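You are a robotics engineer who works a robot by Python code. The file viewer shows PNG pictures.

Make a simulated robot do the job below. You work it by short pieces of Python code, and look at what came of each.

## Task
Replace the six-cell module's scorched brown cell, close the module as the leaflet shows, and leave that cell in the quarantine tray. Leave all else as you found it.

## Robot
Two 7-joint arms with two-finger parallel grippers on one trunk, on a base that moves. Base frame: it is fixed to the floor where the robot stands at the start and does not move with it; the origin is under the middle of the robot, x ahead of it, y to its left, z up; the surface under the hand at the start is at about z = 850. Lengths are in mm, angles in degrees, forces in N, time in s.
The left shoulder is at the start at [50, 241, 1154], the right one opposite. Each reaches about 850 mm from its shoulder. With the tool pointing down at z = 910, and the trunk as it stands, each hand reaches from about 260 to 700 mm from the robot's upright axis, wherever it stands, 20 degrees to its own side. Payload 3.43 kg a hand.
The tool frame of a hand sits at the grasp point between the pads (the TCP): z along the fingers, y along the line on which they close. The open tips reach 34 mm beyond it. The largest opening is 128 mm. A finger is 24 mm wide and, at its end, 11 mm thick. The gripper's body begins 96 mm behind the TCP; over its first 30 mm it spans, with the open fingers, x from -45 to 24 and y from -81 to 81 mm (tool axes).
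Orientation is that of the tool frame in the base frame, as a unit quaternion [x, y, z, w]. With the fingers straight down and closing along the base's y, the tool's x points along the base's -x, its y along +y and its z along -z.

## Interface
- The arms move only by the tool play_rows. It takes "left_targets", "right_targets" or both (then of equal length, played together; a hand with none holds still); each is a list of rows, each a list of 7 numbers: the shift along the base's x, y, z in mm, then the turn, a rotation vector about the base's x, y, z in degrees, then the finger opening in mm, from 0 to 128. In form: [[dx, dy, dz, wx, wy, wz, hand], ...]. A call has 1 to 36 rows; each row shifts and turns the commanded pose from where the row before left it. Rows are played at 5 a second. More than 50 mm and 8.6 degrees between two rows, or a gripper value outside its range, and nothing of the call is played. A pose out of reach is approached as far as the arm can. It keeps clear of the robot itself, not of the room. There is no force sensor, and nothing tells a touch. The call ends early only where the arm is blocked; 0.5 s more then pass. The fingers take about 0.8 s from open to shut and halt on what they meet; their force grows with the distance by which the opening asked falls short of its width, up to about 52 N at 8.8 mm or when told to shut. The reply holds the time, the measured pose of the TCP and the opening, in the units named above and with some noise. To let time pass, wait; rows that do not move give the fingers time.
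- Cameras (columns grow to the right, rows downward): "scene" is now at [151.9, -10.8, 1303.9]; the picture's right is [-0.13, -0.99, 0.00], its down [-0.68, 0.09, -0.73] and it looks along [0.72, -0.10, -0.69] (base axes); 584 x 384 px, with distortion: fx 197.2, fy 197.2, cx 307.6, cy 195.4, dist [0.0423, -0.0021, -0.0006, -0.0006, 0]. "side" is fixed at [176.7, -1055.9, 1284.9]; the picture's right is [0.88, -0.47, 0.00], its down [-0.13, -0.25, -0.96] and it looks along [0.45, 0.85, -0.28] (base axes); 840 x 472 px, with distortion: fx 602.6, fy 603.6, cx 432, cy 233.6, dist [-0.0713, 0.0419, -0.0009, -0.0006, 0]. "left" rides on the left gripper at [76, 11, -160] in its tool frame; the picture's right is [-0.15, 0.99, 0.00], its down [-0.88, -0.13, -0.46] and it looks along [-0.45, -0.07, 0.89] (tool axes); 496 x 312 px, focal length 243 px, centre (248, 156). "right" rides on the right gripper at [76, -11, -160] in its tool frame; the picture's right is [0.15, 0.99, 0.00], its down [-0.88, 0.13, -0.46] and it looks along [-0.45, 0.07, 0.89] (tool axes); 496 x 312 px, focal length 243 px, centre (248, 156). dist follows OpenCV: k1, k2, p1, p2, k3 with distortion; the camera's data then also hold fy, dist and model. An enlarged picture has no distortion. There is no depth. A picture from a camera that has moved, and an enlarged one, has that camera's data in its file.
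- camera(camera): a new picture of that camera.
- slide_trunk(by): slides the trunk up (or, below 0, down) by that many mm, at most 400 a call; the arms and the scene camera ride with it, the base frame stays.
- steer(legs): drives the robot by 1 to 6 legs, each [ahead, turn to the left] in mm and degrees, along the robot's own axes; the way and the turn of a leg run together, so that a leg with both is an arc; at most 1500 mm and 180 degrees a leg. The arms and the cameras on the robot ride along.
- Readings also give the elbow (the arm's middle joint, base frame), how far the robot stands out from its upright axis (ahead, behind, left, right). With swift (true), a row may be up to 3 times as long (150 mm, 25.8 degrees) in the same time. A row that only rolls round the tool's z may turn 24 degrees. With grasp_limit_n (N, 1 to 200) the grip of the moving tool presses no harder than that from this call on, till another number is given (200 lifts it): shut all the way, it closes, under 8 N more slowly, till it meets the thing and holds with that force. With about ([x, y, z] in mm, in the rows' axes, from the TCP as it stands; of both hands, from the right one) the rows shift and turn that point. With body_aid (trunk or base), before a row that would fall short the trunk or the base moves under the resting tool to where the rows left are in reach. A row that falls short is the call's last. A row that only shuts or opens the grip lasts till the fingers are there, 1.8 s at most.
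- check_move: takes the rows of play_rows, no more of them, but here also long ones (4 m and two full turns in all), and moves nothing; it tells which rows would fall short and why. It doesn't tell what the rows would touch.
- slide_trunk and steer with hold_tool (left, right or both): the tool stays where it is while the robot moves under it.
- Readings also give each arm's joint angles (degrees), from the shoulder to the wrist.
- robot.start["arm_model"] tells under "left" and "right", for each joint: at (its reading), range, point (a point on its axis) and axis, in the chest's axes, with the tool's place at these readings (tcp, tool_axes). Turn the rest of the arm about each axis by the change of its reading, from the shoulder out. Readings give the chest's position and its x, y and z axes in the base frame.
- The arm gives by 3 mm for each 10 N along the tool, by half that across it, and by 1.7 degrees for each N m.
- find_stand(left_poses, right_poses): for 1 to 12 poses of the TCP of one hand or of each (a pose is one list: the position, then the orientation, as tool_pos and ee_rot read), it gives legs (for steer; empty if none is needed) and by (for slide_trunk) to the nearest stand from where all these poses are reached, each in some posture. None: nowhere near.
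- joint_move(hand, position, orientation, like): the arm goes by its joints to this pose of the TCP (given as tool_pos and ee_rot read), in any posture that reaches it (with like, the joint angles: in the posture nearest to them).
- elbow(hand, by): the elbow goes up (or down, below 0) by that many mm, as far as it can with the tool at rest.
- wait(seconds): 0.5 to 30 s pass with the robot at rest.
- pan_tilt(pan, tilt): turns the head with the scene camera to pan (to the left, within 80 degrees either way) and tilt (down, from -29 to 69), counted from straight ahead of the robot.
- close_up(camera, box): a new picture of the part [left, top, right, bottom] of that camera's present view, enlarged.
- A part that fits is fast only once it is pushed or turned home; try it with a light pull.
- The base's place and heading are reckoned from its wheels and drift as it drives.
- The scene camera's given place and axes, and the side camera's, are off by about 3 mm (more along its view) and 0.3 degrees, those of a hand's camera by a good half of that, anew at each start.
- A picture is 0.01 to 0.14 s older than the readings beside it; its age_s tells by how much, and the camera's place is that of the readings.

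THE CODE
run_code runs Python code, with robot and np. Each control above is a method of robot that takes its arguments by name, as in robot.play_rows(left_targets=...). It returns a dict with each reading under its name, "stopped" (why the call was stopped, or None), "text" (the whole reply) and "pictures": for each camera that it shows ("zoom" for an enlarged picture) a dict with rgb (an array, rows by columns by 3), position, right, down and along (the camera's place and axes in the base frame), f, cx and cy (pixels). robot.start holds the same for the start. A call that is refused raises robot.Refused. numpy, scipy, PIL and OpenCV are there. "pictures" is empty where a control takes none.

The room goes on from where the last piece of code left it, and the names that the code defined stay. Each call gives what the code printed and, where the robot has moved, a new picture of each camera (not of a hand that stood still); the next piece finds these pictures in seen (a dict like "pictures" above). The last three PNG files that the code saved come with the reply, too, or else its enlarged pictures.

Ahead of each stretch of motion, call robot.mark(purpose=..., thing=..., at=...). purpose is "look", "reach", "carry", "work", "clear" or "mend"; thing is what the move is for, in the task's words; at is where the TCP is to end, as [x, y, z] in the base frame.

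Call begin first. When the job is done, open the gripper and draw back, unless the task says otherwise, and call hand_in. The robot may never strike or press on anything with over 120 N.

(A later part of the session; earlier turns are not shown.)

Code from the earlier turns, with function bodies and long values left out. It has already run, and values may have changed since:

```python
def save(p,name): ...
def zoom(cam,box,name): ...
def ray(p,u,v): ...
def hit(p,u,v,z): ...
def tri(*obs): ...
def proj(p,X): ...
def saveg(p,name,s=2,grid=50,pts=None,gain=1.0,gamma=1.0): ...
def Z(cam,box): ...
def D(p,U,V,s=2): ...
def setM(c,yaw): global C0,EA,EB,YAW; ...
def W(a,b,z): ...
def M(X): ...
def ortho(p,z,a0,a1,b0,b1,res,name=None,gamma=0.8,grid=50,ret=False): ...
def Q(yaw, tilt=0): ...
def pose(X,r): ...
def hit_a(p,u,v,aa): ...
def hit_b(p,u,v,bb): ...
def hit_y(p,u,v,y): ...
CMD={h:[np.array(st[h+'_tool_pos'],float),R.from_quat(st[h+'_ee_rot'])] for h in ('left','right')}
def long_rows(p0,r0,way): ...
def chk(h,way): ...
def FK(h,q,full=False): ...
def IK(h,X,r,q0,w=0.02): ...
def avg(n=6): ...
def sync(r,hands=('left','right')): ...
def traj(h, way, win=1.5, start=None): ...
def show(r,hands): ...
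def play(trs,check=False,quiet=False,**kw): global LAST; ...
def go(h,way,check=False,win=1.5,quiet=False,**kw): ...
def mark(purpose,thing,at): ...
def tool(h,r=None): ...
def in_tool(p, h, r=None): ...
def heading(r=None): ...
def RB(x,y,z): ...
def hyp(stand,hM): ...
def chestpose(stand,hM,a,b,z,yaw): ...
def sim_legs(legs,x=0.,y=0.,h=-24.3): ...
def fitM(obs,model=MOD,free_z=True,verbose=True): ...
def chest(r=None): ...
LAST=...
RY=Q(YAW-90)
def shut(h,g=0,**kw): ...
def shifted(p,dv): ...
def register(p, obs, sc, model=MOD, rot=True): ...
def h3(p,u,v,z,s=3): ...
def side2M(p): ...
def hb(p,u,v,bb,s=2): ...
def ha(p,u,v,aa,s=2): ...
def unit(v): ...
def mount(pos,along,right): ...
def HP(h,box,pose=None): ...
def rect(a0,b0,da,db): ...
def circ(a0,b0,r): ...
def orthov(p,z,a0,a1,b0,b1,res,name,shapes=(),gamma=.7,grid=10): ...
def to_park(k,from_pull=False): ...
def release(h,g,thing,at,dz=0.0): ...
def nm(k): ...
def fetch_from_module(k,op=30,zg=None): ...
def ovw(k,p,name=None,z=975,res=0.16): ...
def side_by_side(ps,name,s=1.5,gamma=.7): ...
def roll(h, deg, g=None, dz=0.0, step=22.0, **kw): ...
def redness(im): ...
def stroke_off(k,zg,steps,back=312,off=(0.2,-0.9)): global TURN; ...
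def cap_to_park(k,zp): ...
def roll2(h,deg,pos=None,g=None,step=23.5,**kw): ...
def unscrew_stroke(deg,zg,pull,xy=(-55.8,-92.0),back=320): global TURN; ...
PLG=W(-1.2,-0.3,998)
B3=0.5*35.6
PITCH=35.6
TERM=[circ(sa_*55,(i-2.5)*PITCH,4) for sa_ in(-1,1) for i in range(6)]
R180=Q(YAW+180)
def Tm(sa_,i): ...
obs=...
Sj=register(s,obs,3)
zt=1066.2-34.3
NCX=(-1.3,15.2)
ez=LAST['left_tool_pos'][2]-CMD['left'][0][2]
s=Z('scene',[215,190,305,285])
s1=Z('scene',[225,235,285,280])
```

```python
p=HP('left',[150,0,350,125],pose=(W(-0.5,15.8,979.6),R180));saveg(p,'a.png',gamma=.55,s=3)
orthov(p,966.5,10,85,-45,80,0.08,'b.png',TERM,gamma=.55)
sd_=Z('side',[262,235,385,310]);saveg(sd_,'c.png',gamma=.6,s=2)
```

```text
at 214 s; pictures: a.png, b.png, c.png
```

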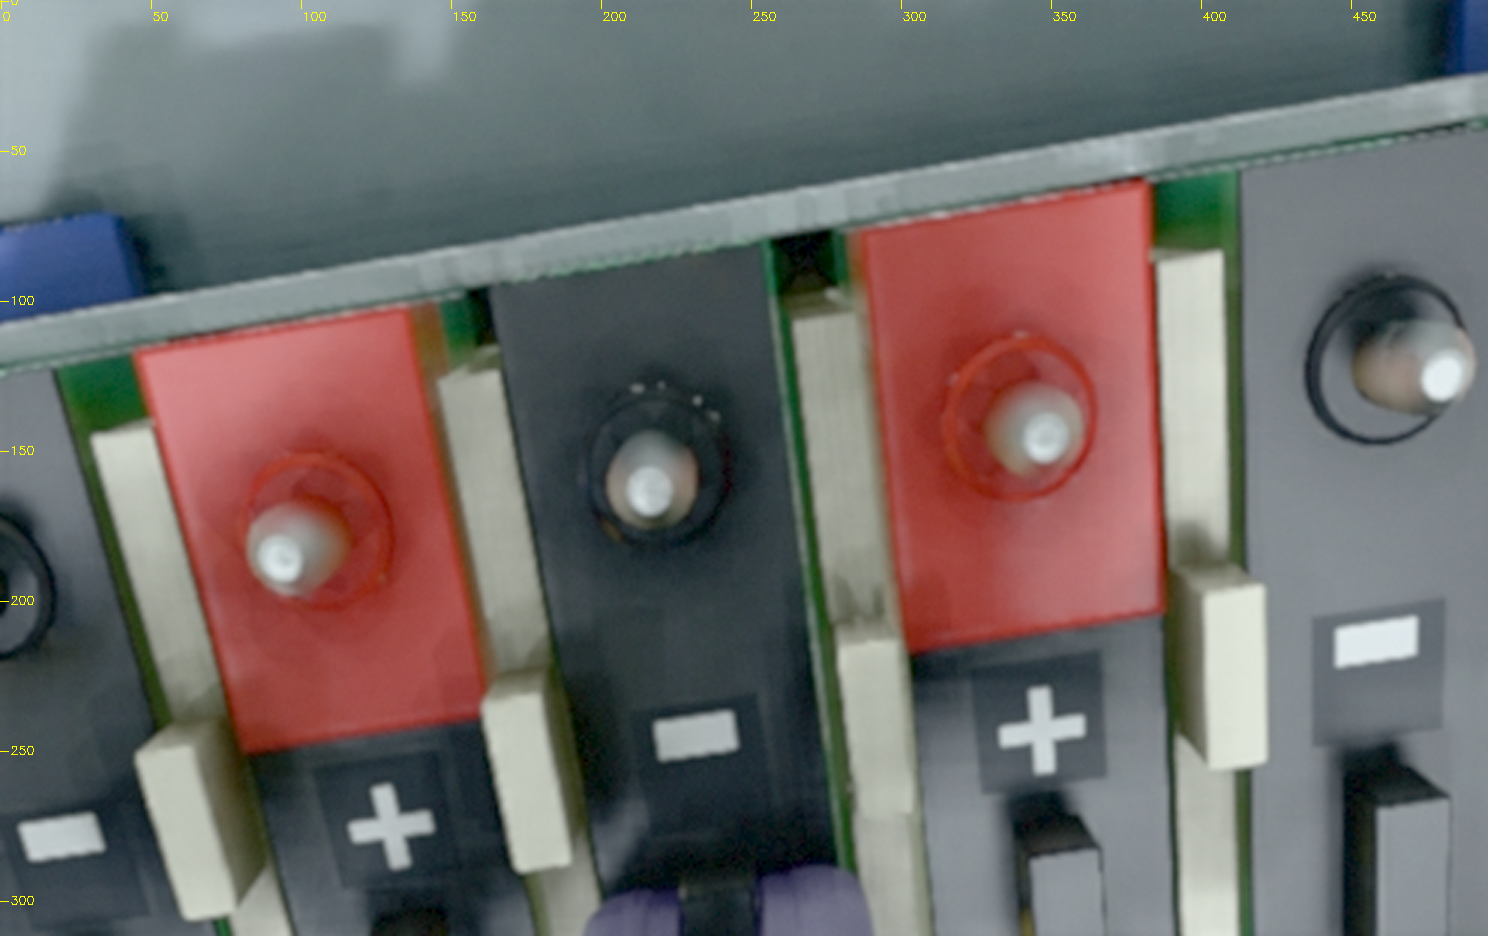

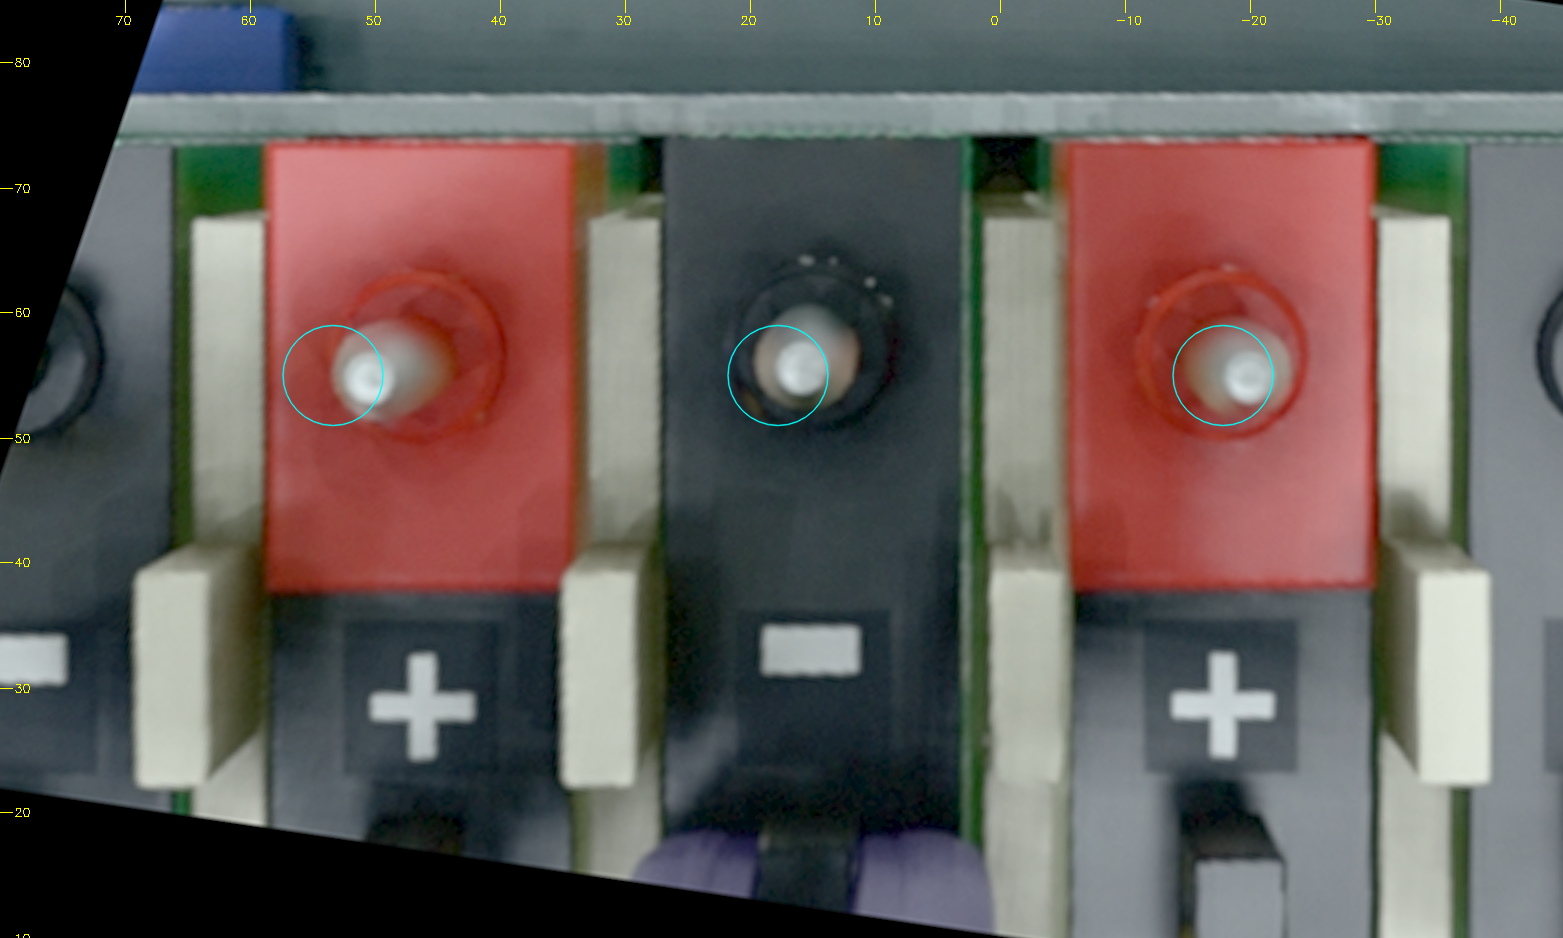

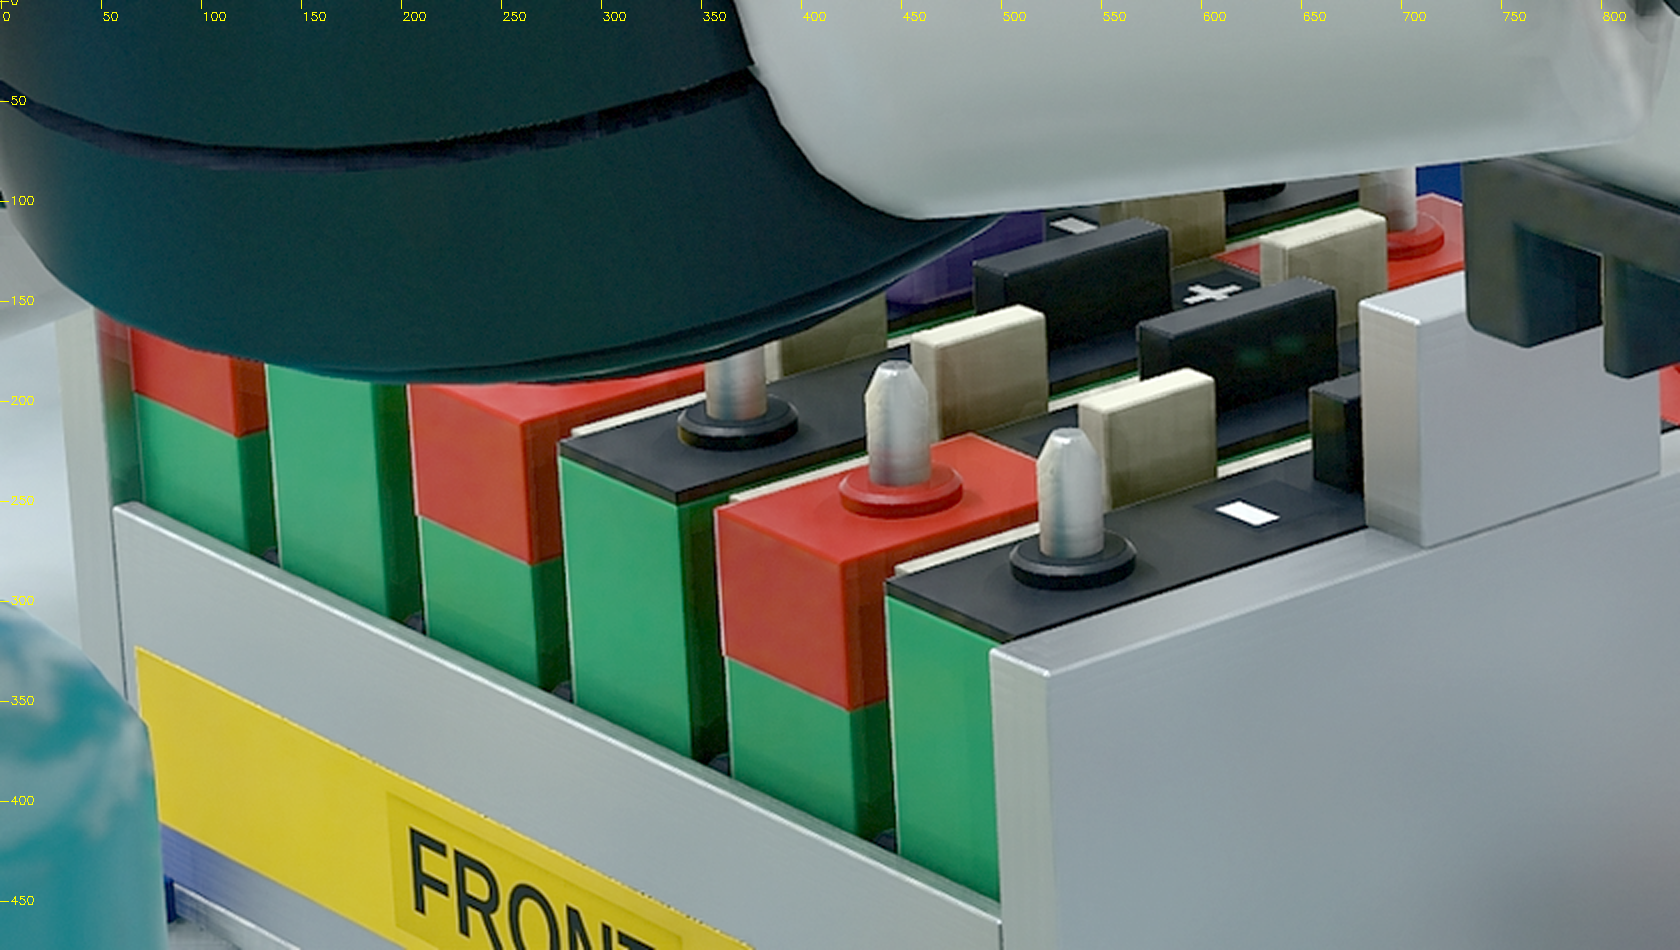

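```python
go('left',[(W(-1.4,15.4,982.4),R180,0,5)],win=0.5)
s2=Z('scene',[225,235,285,280]);side_by_side([s1,s2],'c.png',1.6)
p2=HP('left',[150,0,350,125],pose=(W(-1.4,15.4,982.4),R180));orthov(p2,966.5,10,85,-45,80,0.1,'b.png',TERM,gamma=.55)
```

```text
t 215.0 left M [ -0.56  16.38 984.  ] err(a,b,z) [0.84 0.98 1.6 ] rot(a,b,z) [0.03 0.23 0.09] w 7.4 q [ 116.   20. -108.  100.  -67.   78.   60.] trunk 1155.3 stopped None
at 215 s; pictures: scene, left, side, c.png, b.png
```

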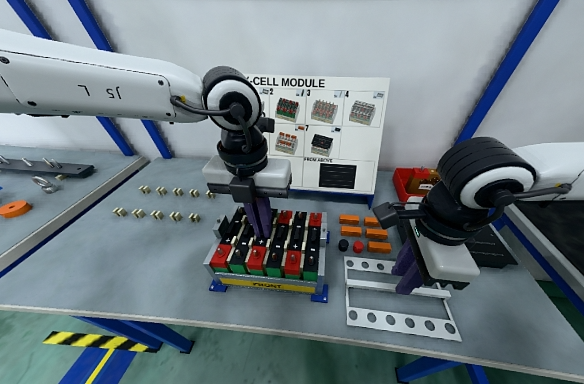

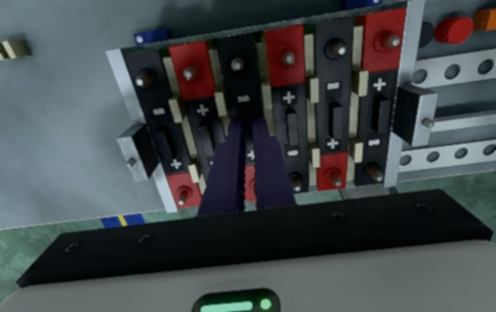

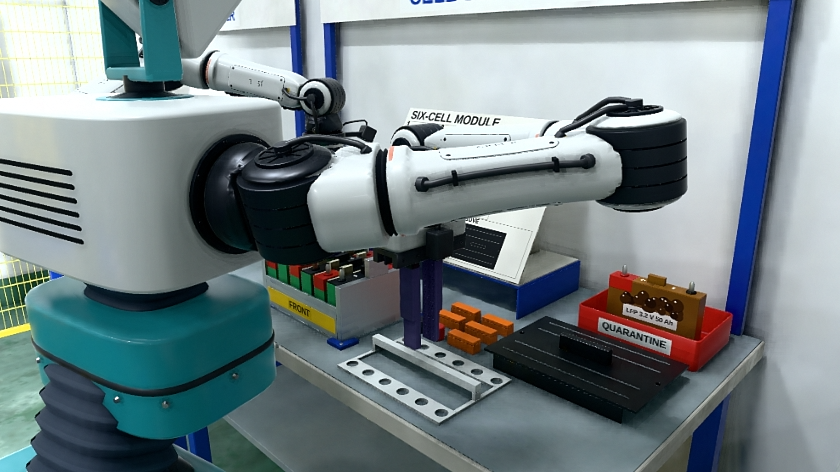

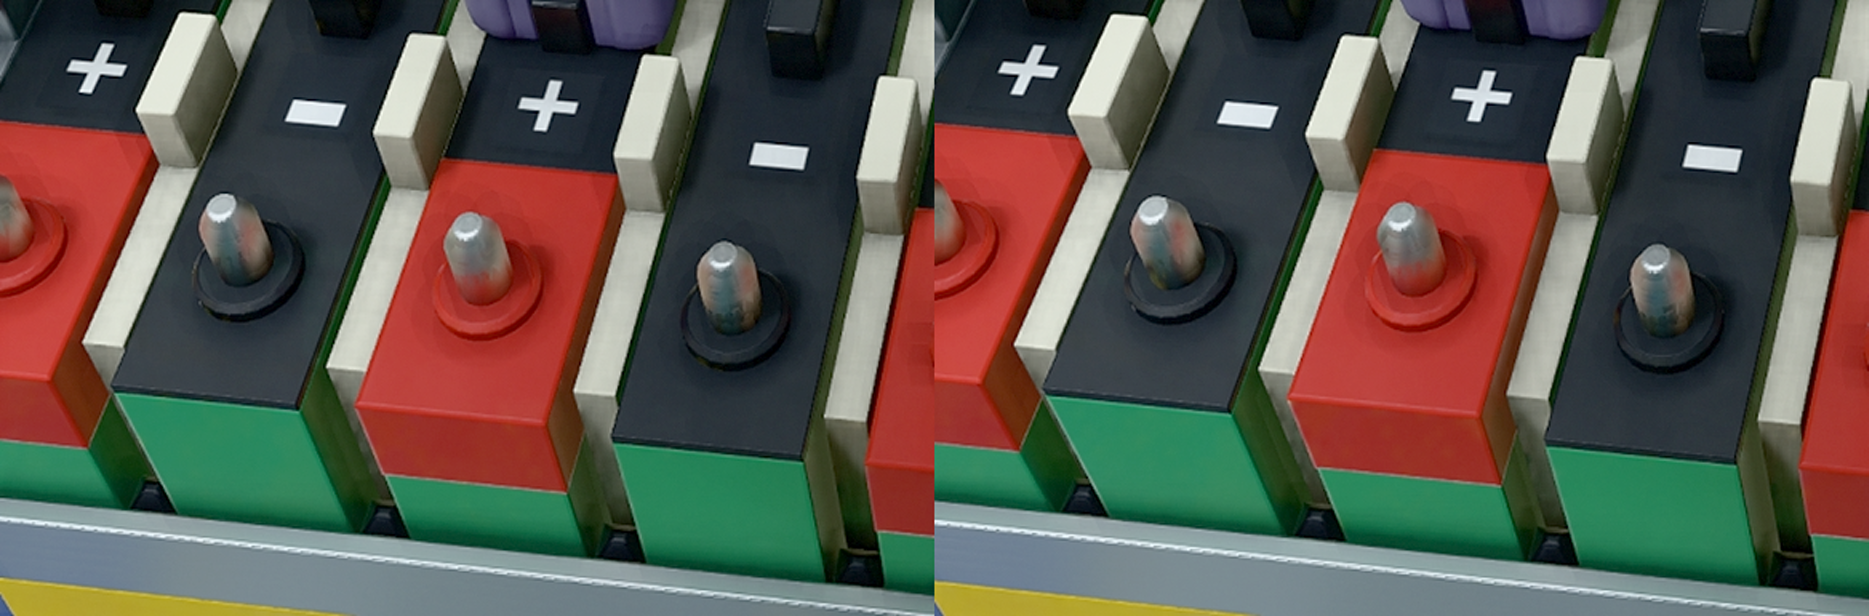

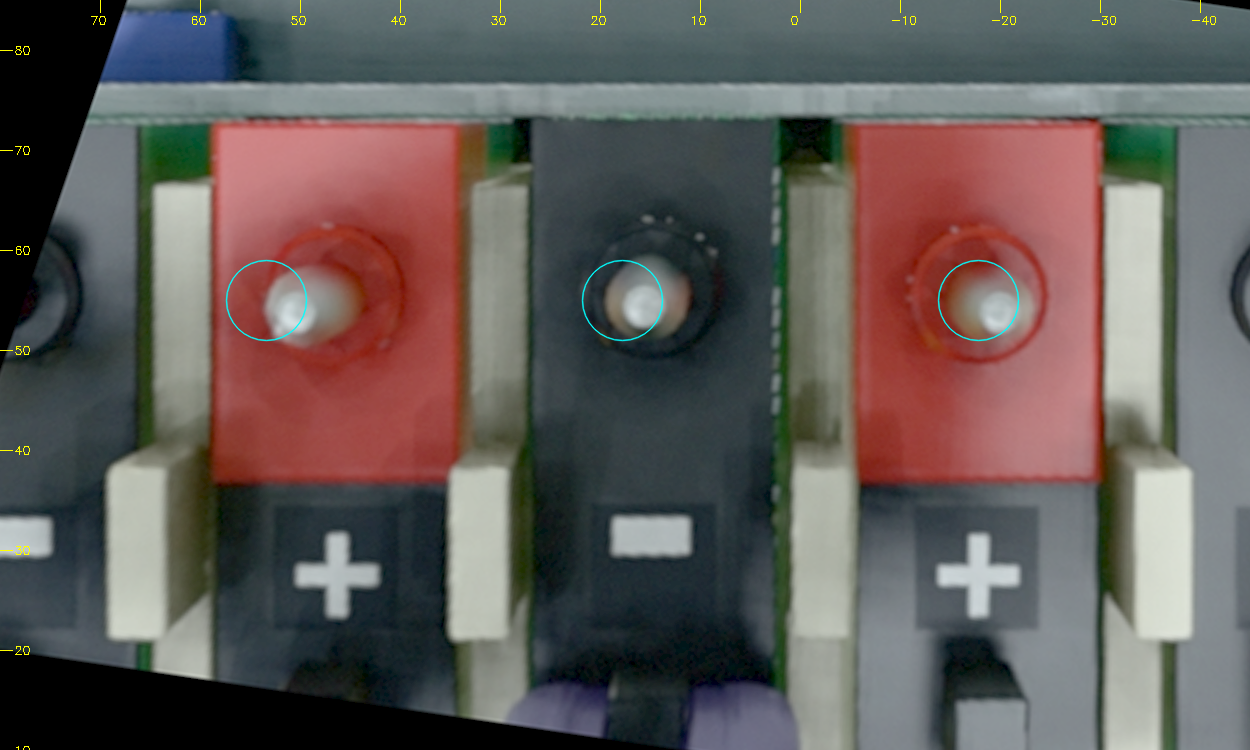

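```python
NCX=(-2.6,14.9)
go('left',[(W(*NCX,993),R180,0,8),(W(*NCX,982),R180,0,7),(W(*NCX,968),R180,0,4)],win=0.5)
s1=Z('scene',[225,235,285,280])
p1=HP('left',[150,0,350,125],pose=(W(*NCX,979.6),R180));orthov(p1,966.5,10,85,-45,80,0.1,'a.png',TERM,gamma=.55)
go('left',[(W(*NCX,981.2),R180,0,6)],win=0.5)
s2=Z('scene',[225,235,285,280]);side_by_side([s1,s2],'c.png',1.6)
```

```text
t 216.6 left M [ -1.82  16.02 981.6 ] err(a,b,z) [ 0.78  1.12 13.6 ] rot(a,b,z) [-0.02 -0.11  0.09] w 7.4 q [ 116.   20. -109.  100.  -68.   77.   60.] trunk 1156.3 stopped None
t 217.7 left M [ -1.72  16.72 981.5 ] err(a,b,z) [0.88 1.82 0.3 ] rot(a,b,z) [0.  0.  0.2] w 7.4 q [ 116.   20. -109.  101.  -68.   77.   60.] trunk 1155.6 stopped None
at 218 s; pictures: scene, side, a.png, c.png
```

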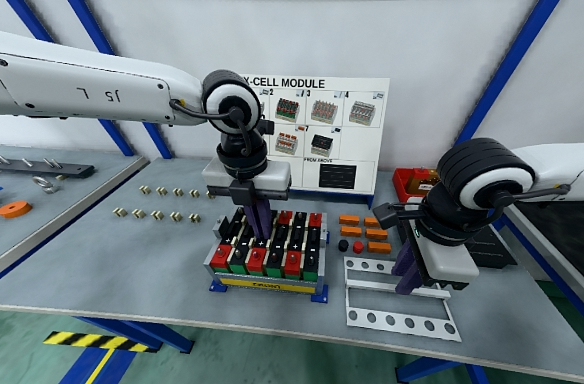

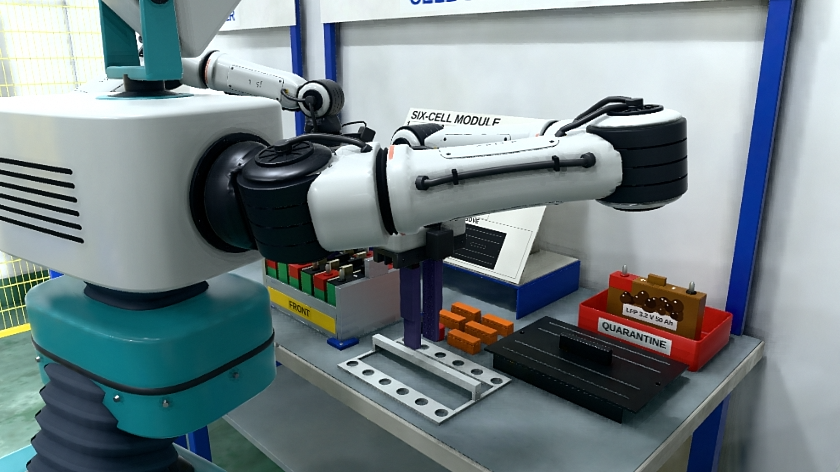

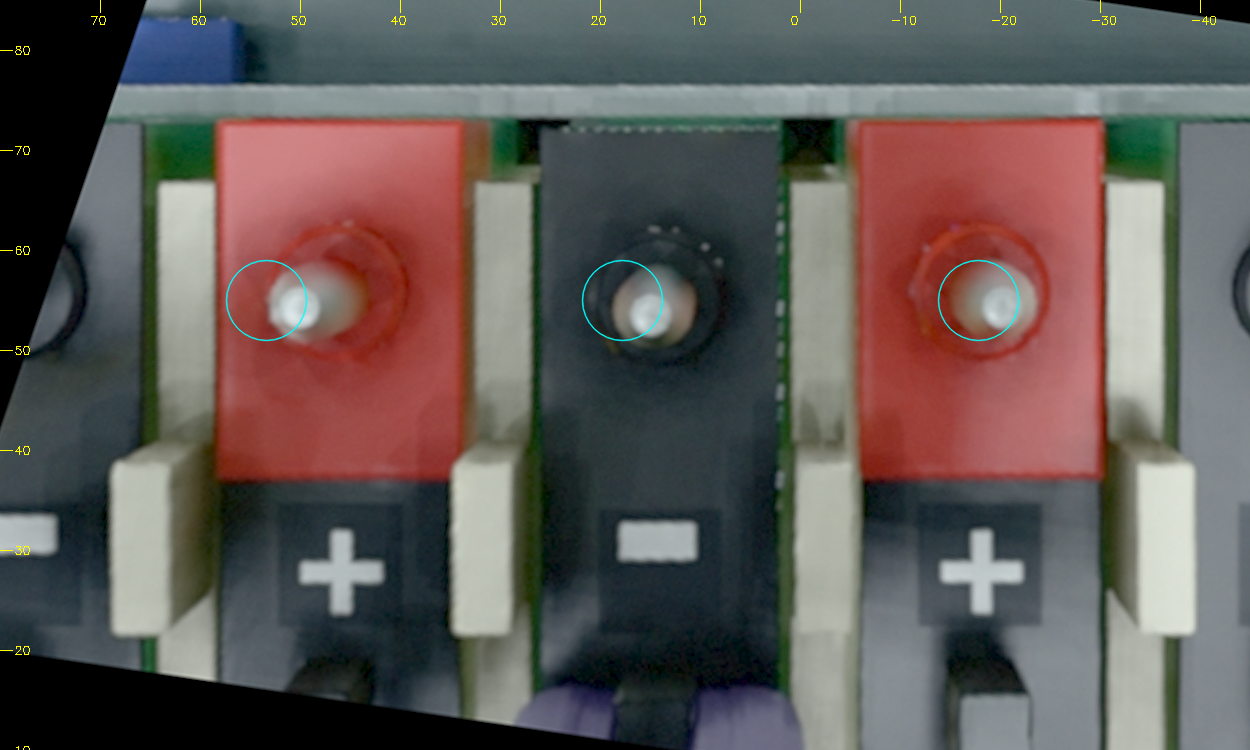

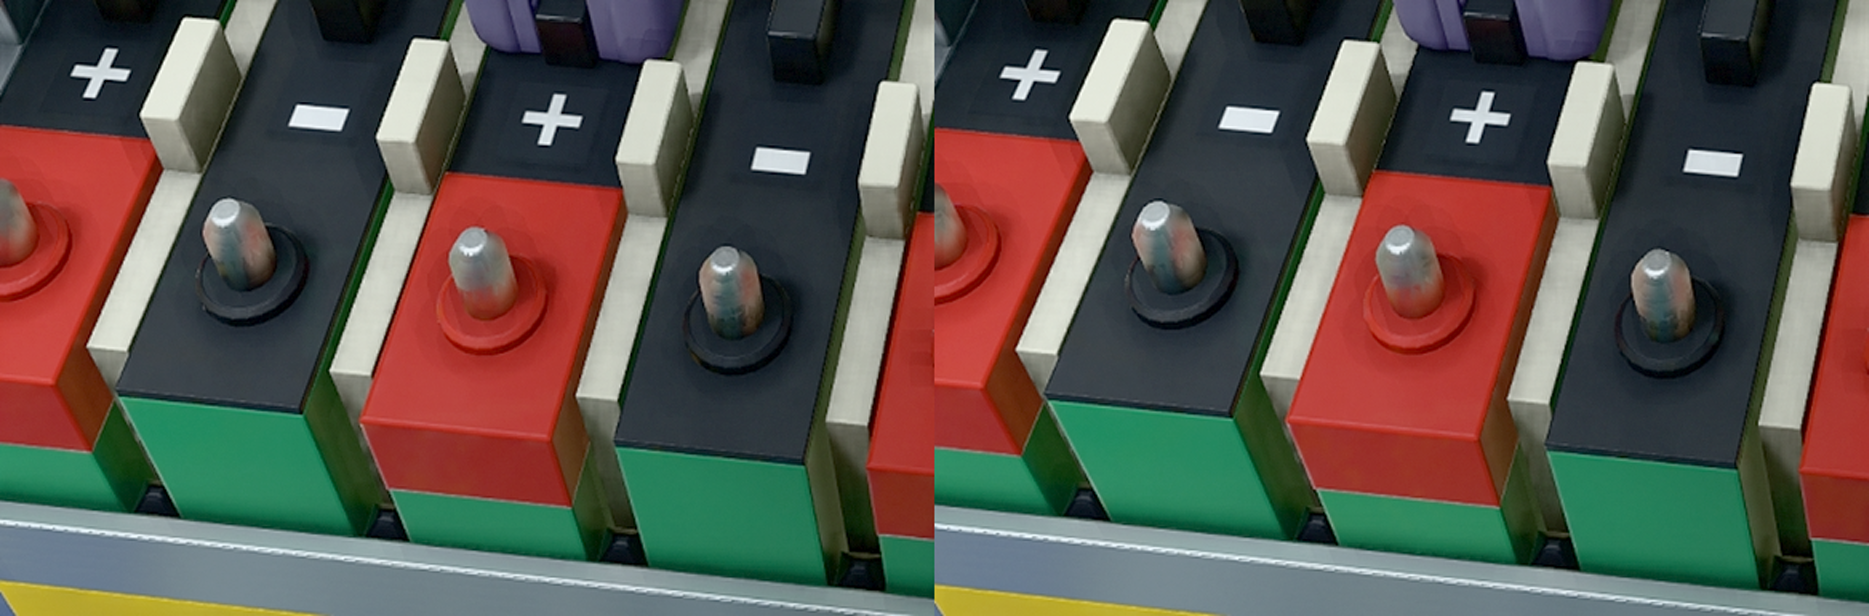

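```python
go('left',[(W(-2.0,15.0,978.2),R180,0,3)],win=0.5)
release('left',20,'spare cell',W(-90,270,1100),1.2)
tl=traj('left',[(W(-2,15,1020),R180,20,14),(W(-8,40,1050),R180,24,30),(W(-100,290,1100),R180,40,45)])
PLPg=W(-55,-270,901.3)
p=HP('right',[100,0,400,220]);orthov(p,855+1,-135,25,-380,-160,0.2,'b.png',[rect(-55,-270,72,102)]+[circ(-55+sa_*55,-270+(i-2.5)*PITCH,8.5) for sa_ in(-1,1) for i in range(6)],gamma=.8)
play({'left':tl})
s=Z('scene',[195,190,335,305]);saveg(s,'c.png',gamma=.6,s=3);ZS_new=s
```

```text
t 218.4 left M [ -1.18  14.99 981.  ] err(a,b,z) [ 0.82 -0.01  2.8 ] rot(a,b,z) [0.   0.   0.09] w 7.4 q [ 116.   20. -109.  100.  -68.   77.   60.] trunk 1155.8 stopped None
t 222.4 left M [ -98.07  291.45 1101.2 ] err(a,b,z) [1.93 1.45 1.2 ] rot(a,b,z) [-0.02 -0.11 -0.02] w 39.5 q [ 132.   66. -108.  106.  -68.  105.   27.] trunk 1157.2 stopped None
at 222 s; pictures: scene, left, side, b.png, c.png
```

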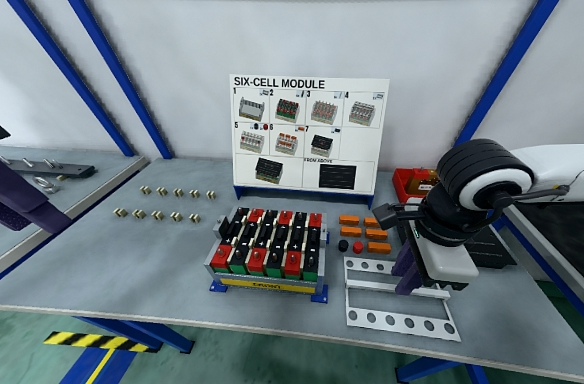

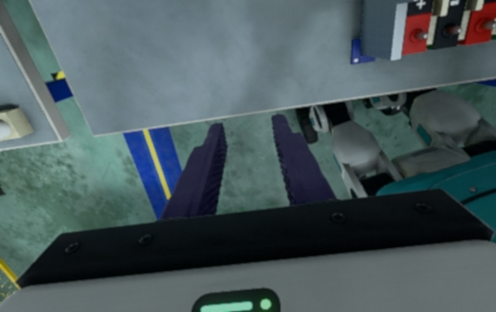

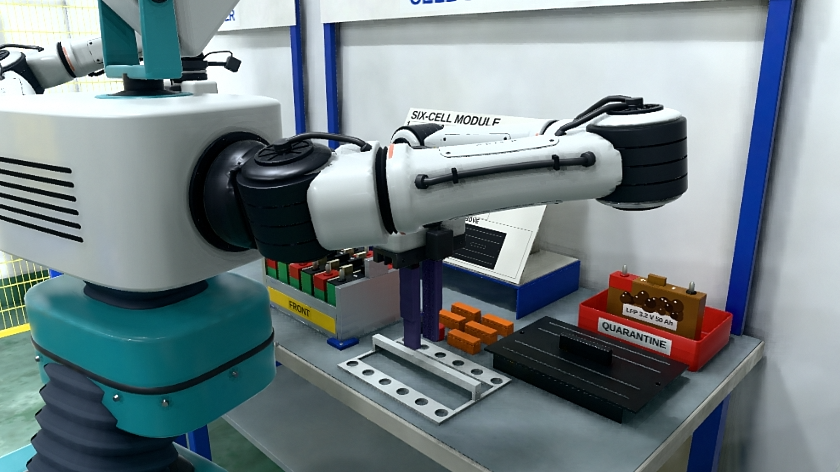

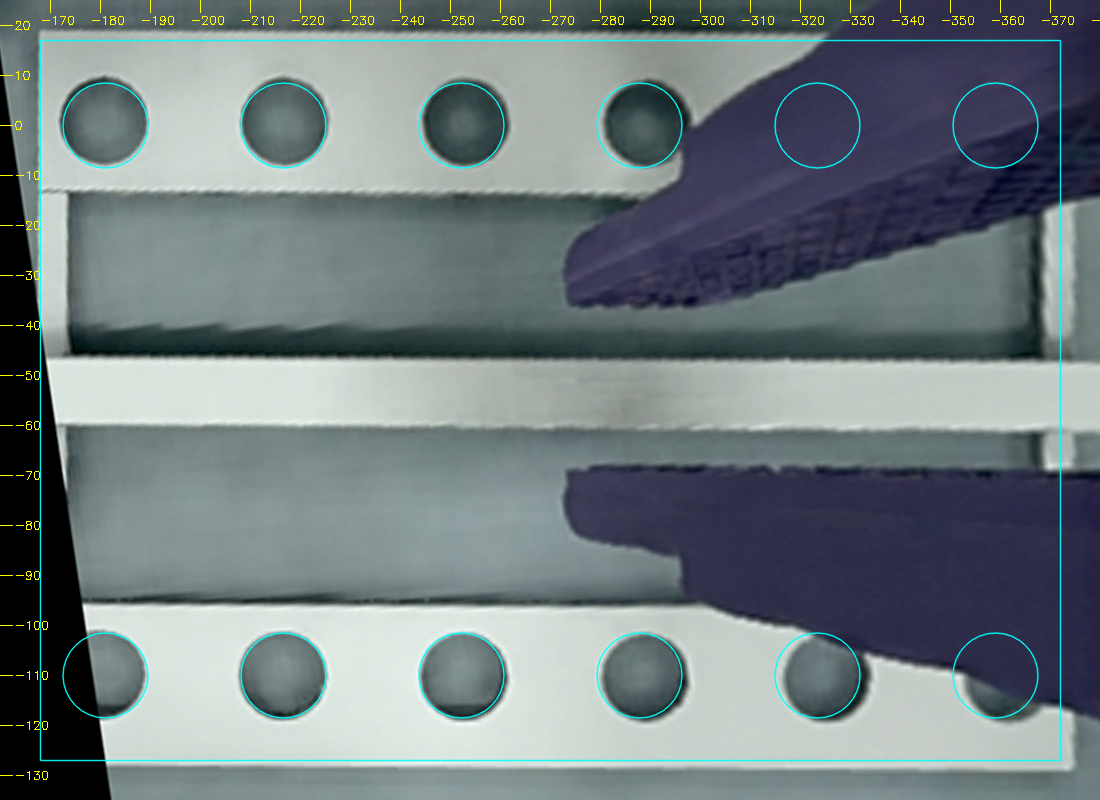

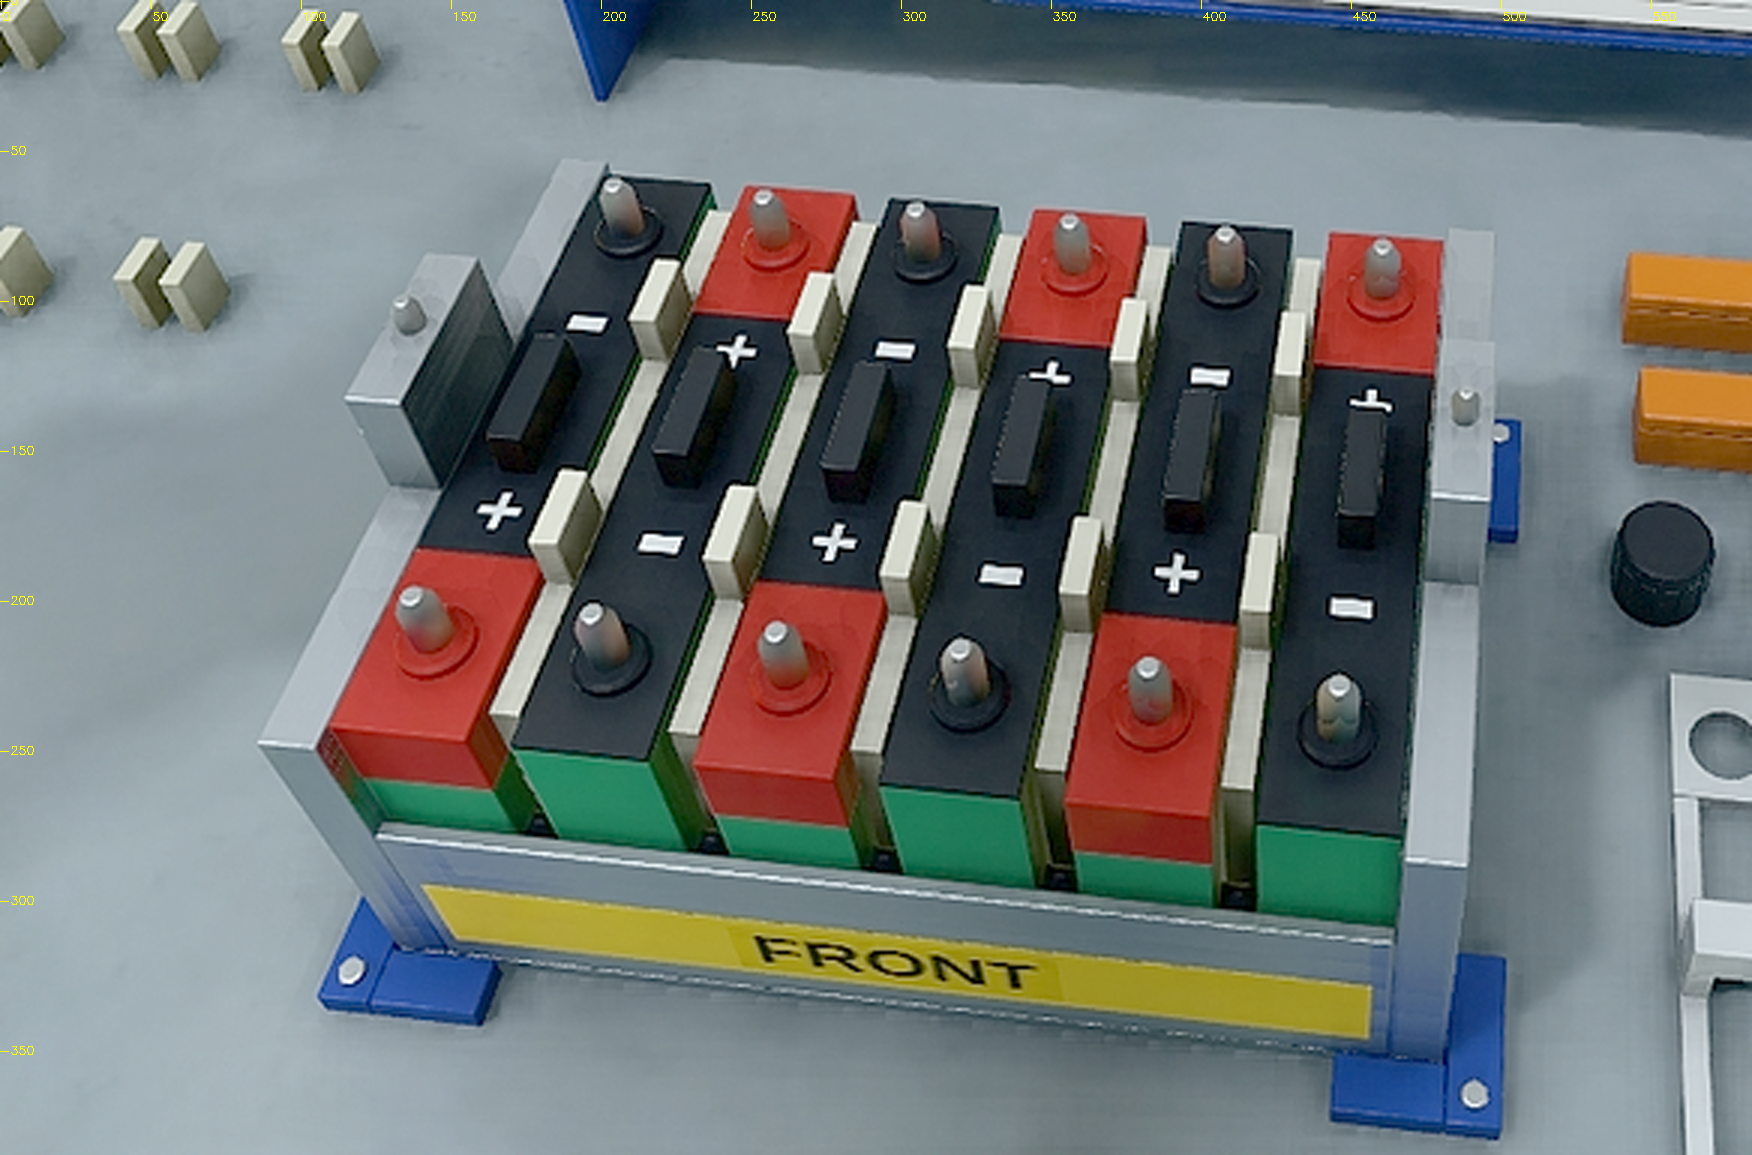

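```python
mark('reach','terminal plate',W(-55,-270,901.5))
go('right',[(W(-54.6,-270.3,912),RY,24,14),(W(-54.6,-270.3,901.3),RY,22,8)],win=1)
shut('right')
mark('carry','terminal plate',PLG)
go('right',[(W(-54.6,-270.3,920),RY,0,12),(W(-55,-268,1000),RY,0,40),(W(-48,-245,1054),RY,0,40),(W(-1.2,-0.6,1054),RY,0,45),(W(-1.2,-0.6,1034),RY,0,12)],win=1.3)
p=HP('right',[100,0,400,220]);PL2=p
HOLES=lambda a0,b0:[circ(a0+sa_*55,b0+(i-2.5)*PITCH,8.5) for sa_ in(-1,1) for i in range(6)]
orthov(p,1034-44.5,-80,80,-100,110,0.16,'a.png',HOLES(-1.2,-0.6),gamma=.7)
orthov(p,966.5,-80,80,-100,110,0.16,'b.png',TERM,gamma=.7)
s=Z('scene',[195,170,335,305]);saveg(s,'c.png',gamma=.6,s=3)
```

```text
t 223.8 right M [ -54.05 -271.09  899.9 ] err(a,b,z) [ 0.55 -0.79 -1.4 ] rot(a,b,z) [-0.16  0.02  0.16] w 21.7 q [ 100.   60. -106.  138.  -92.   82.    1.] trunk 1157.2 stopped None
t 224.4 right M [ -53.95 -271.12  899.8 ] err(a,b,z) [ 0.65 -0.82 -1.5 ] rot(a,b,z) [-0.18 -0.14  0.16] w 10.9 q [ 100.   60. -106.  138.  -92.   82.    1.] trunk 1157.2 stopped None
t 227.5 right M [  -0.7    -1.51 1034.3 ] err(a,b,z) [ 0.5  -0.91  0.3 ] rot(a,b,z) [-0.16  0.02  0.16] w 10.9 q [111.   6. -95.  85. -69.  90.   2.] trunk 1155.4 stopped None
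at 228 s; pictures: scene, right, side, a.png, b.png, c.png
```

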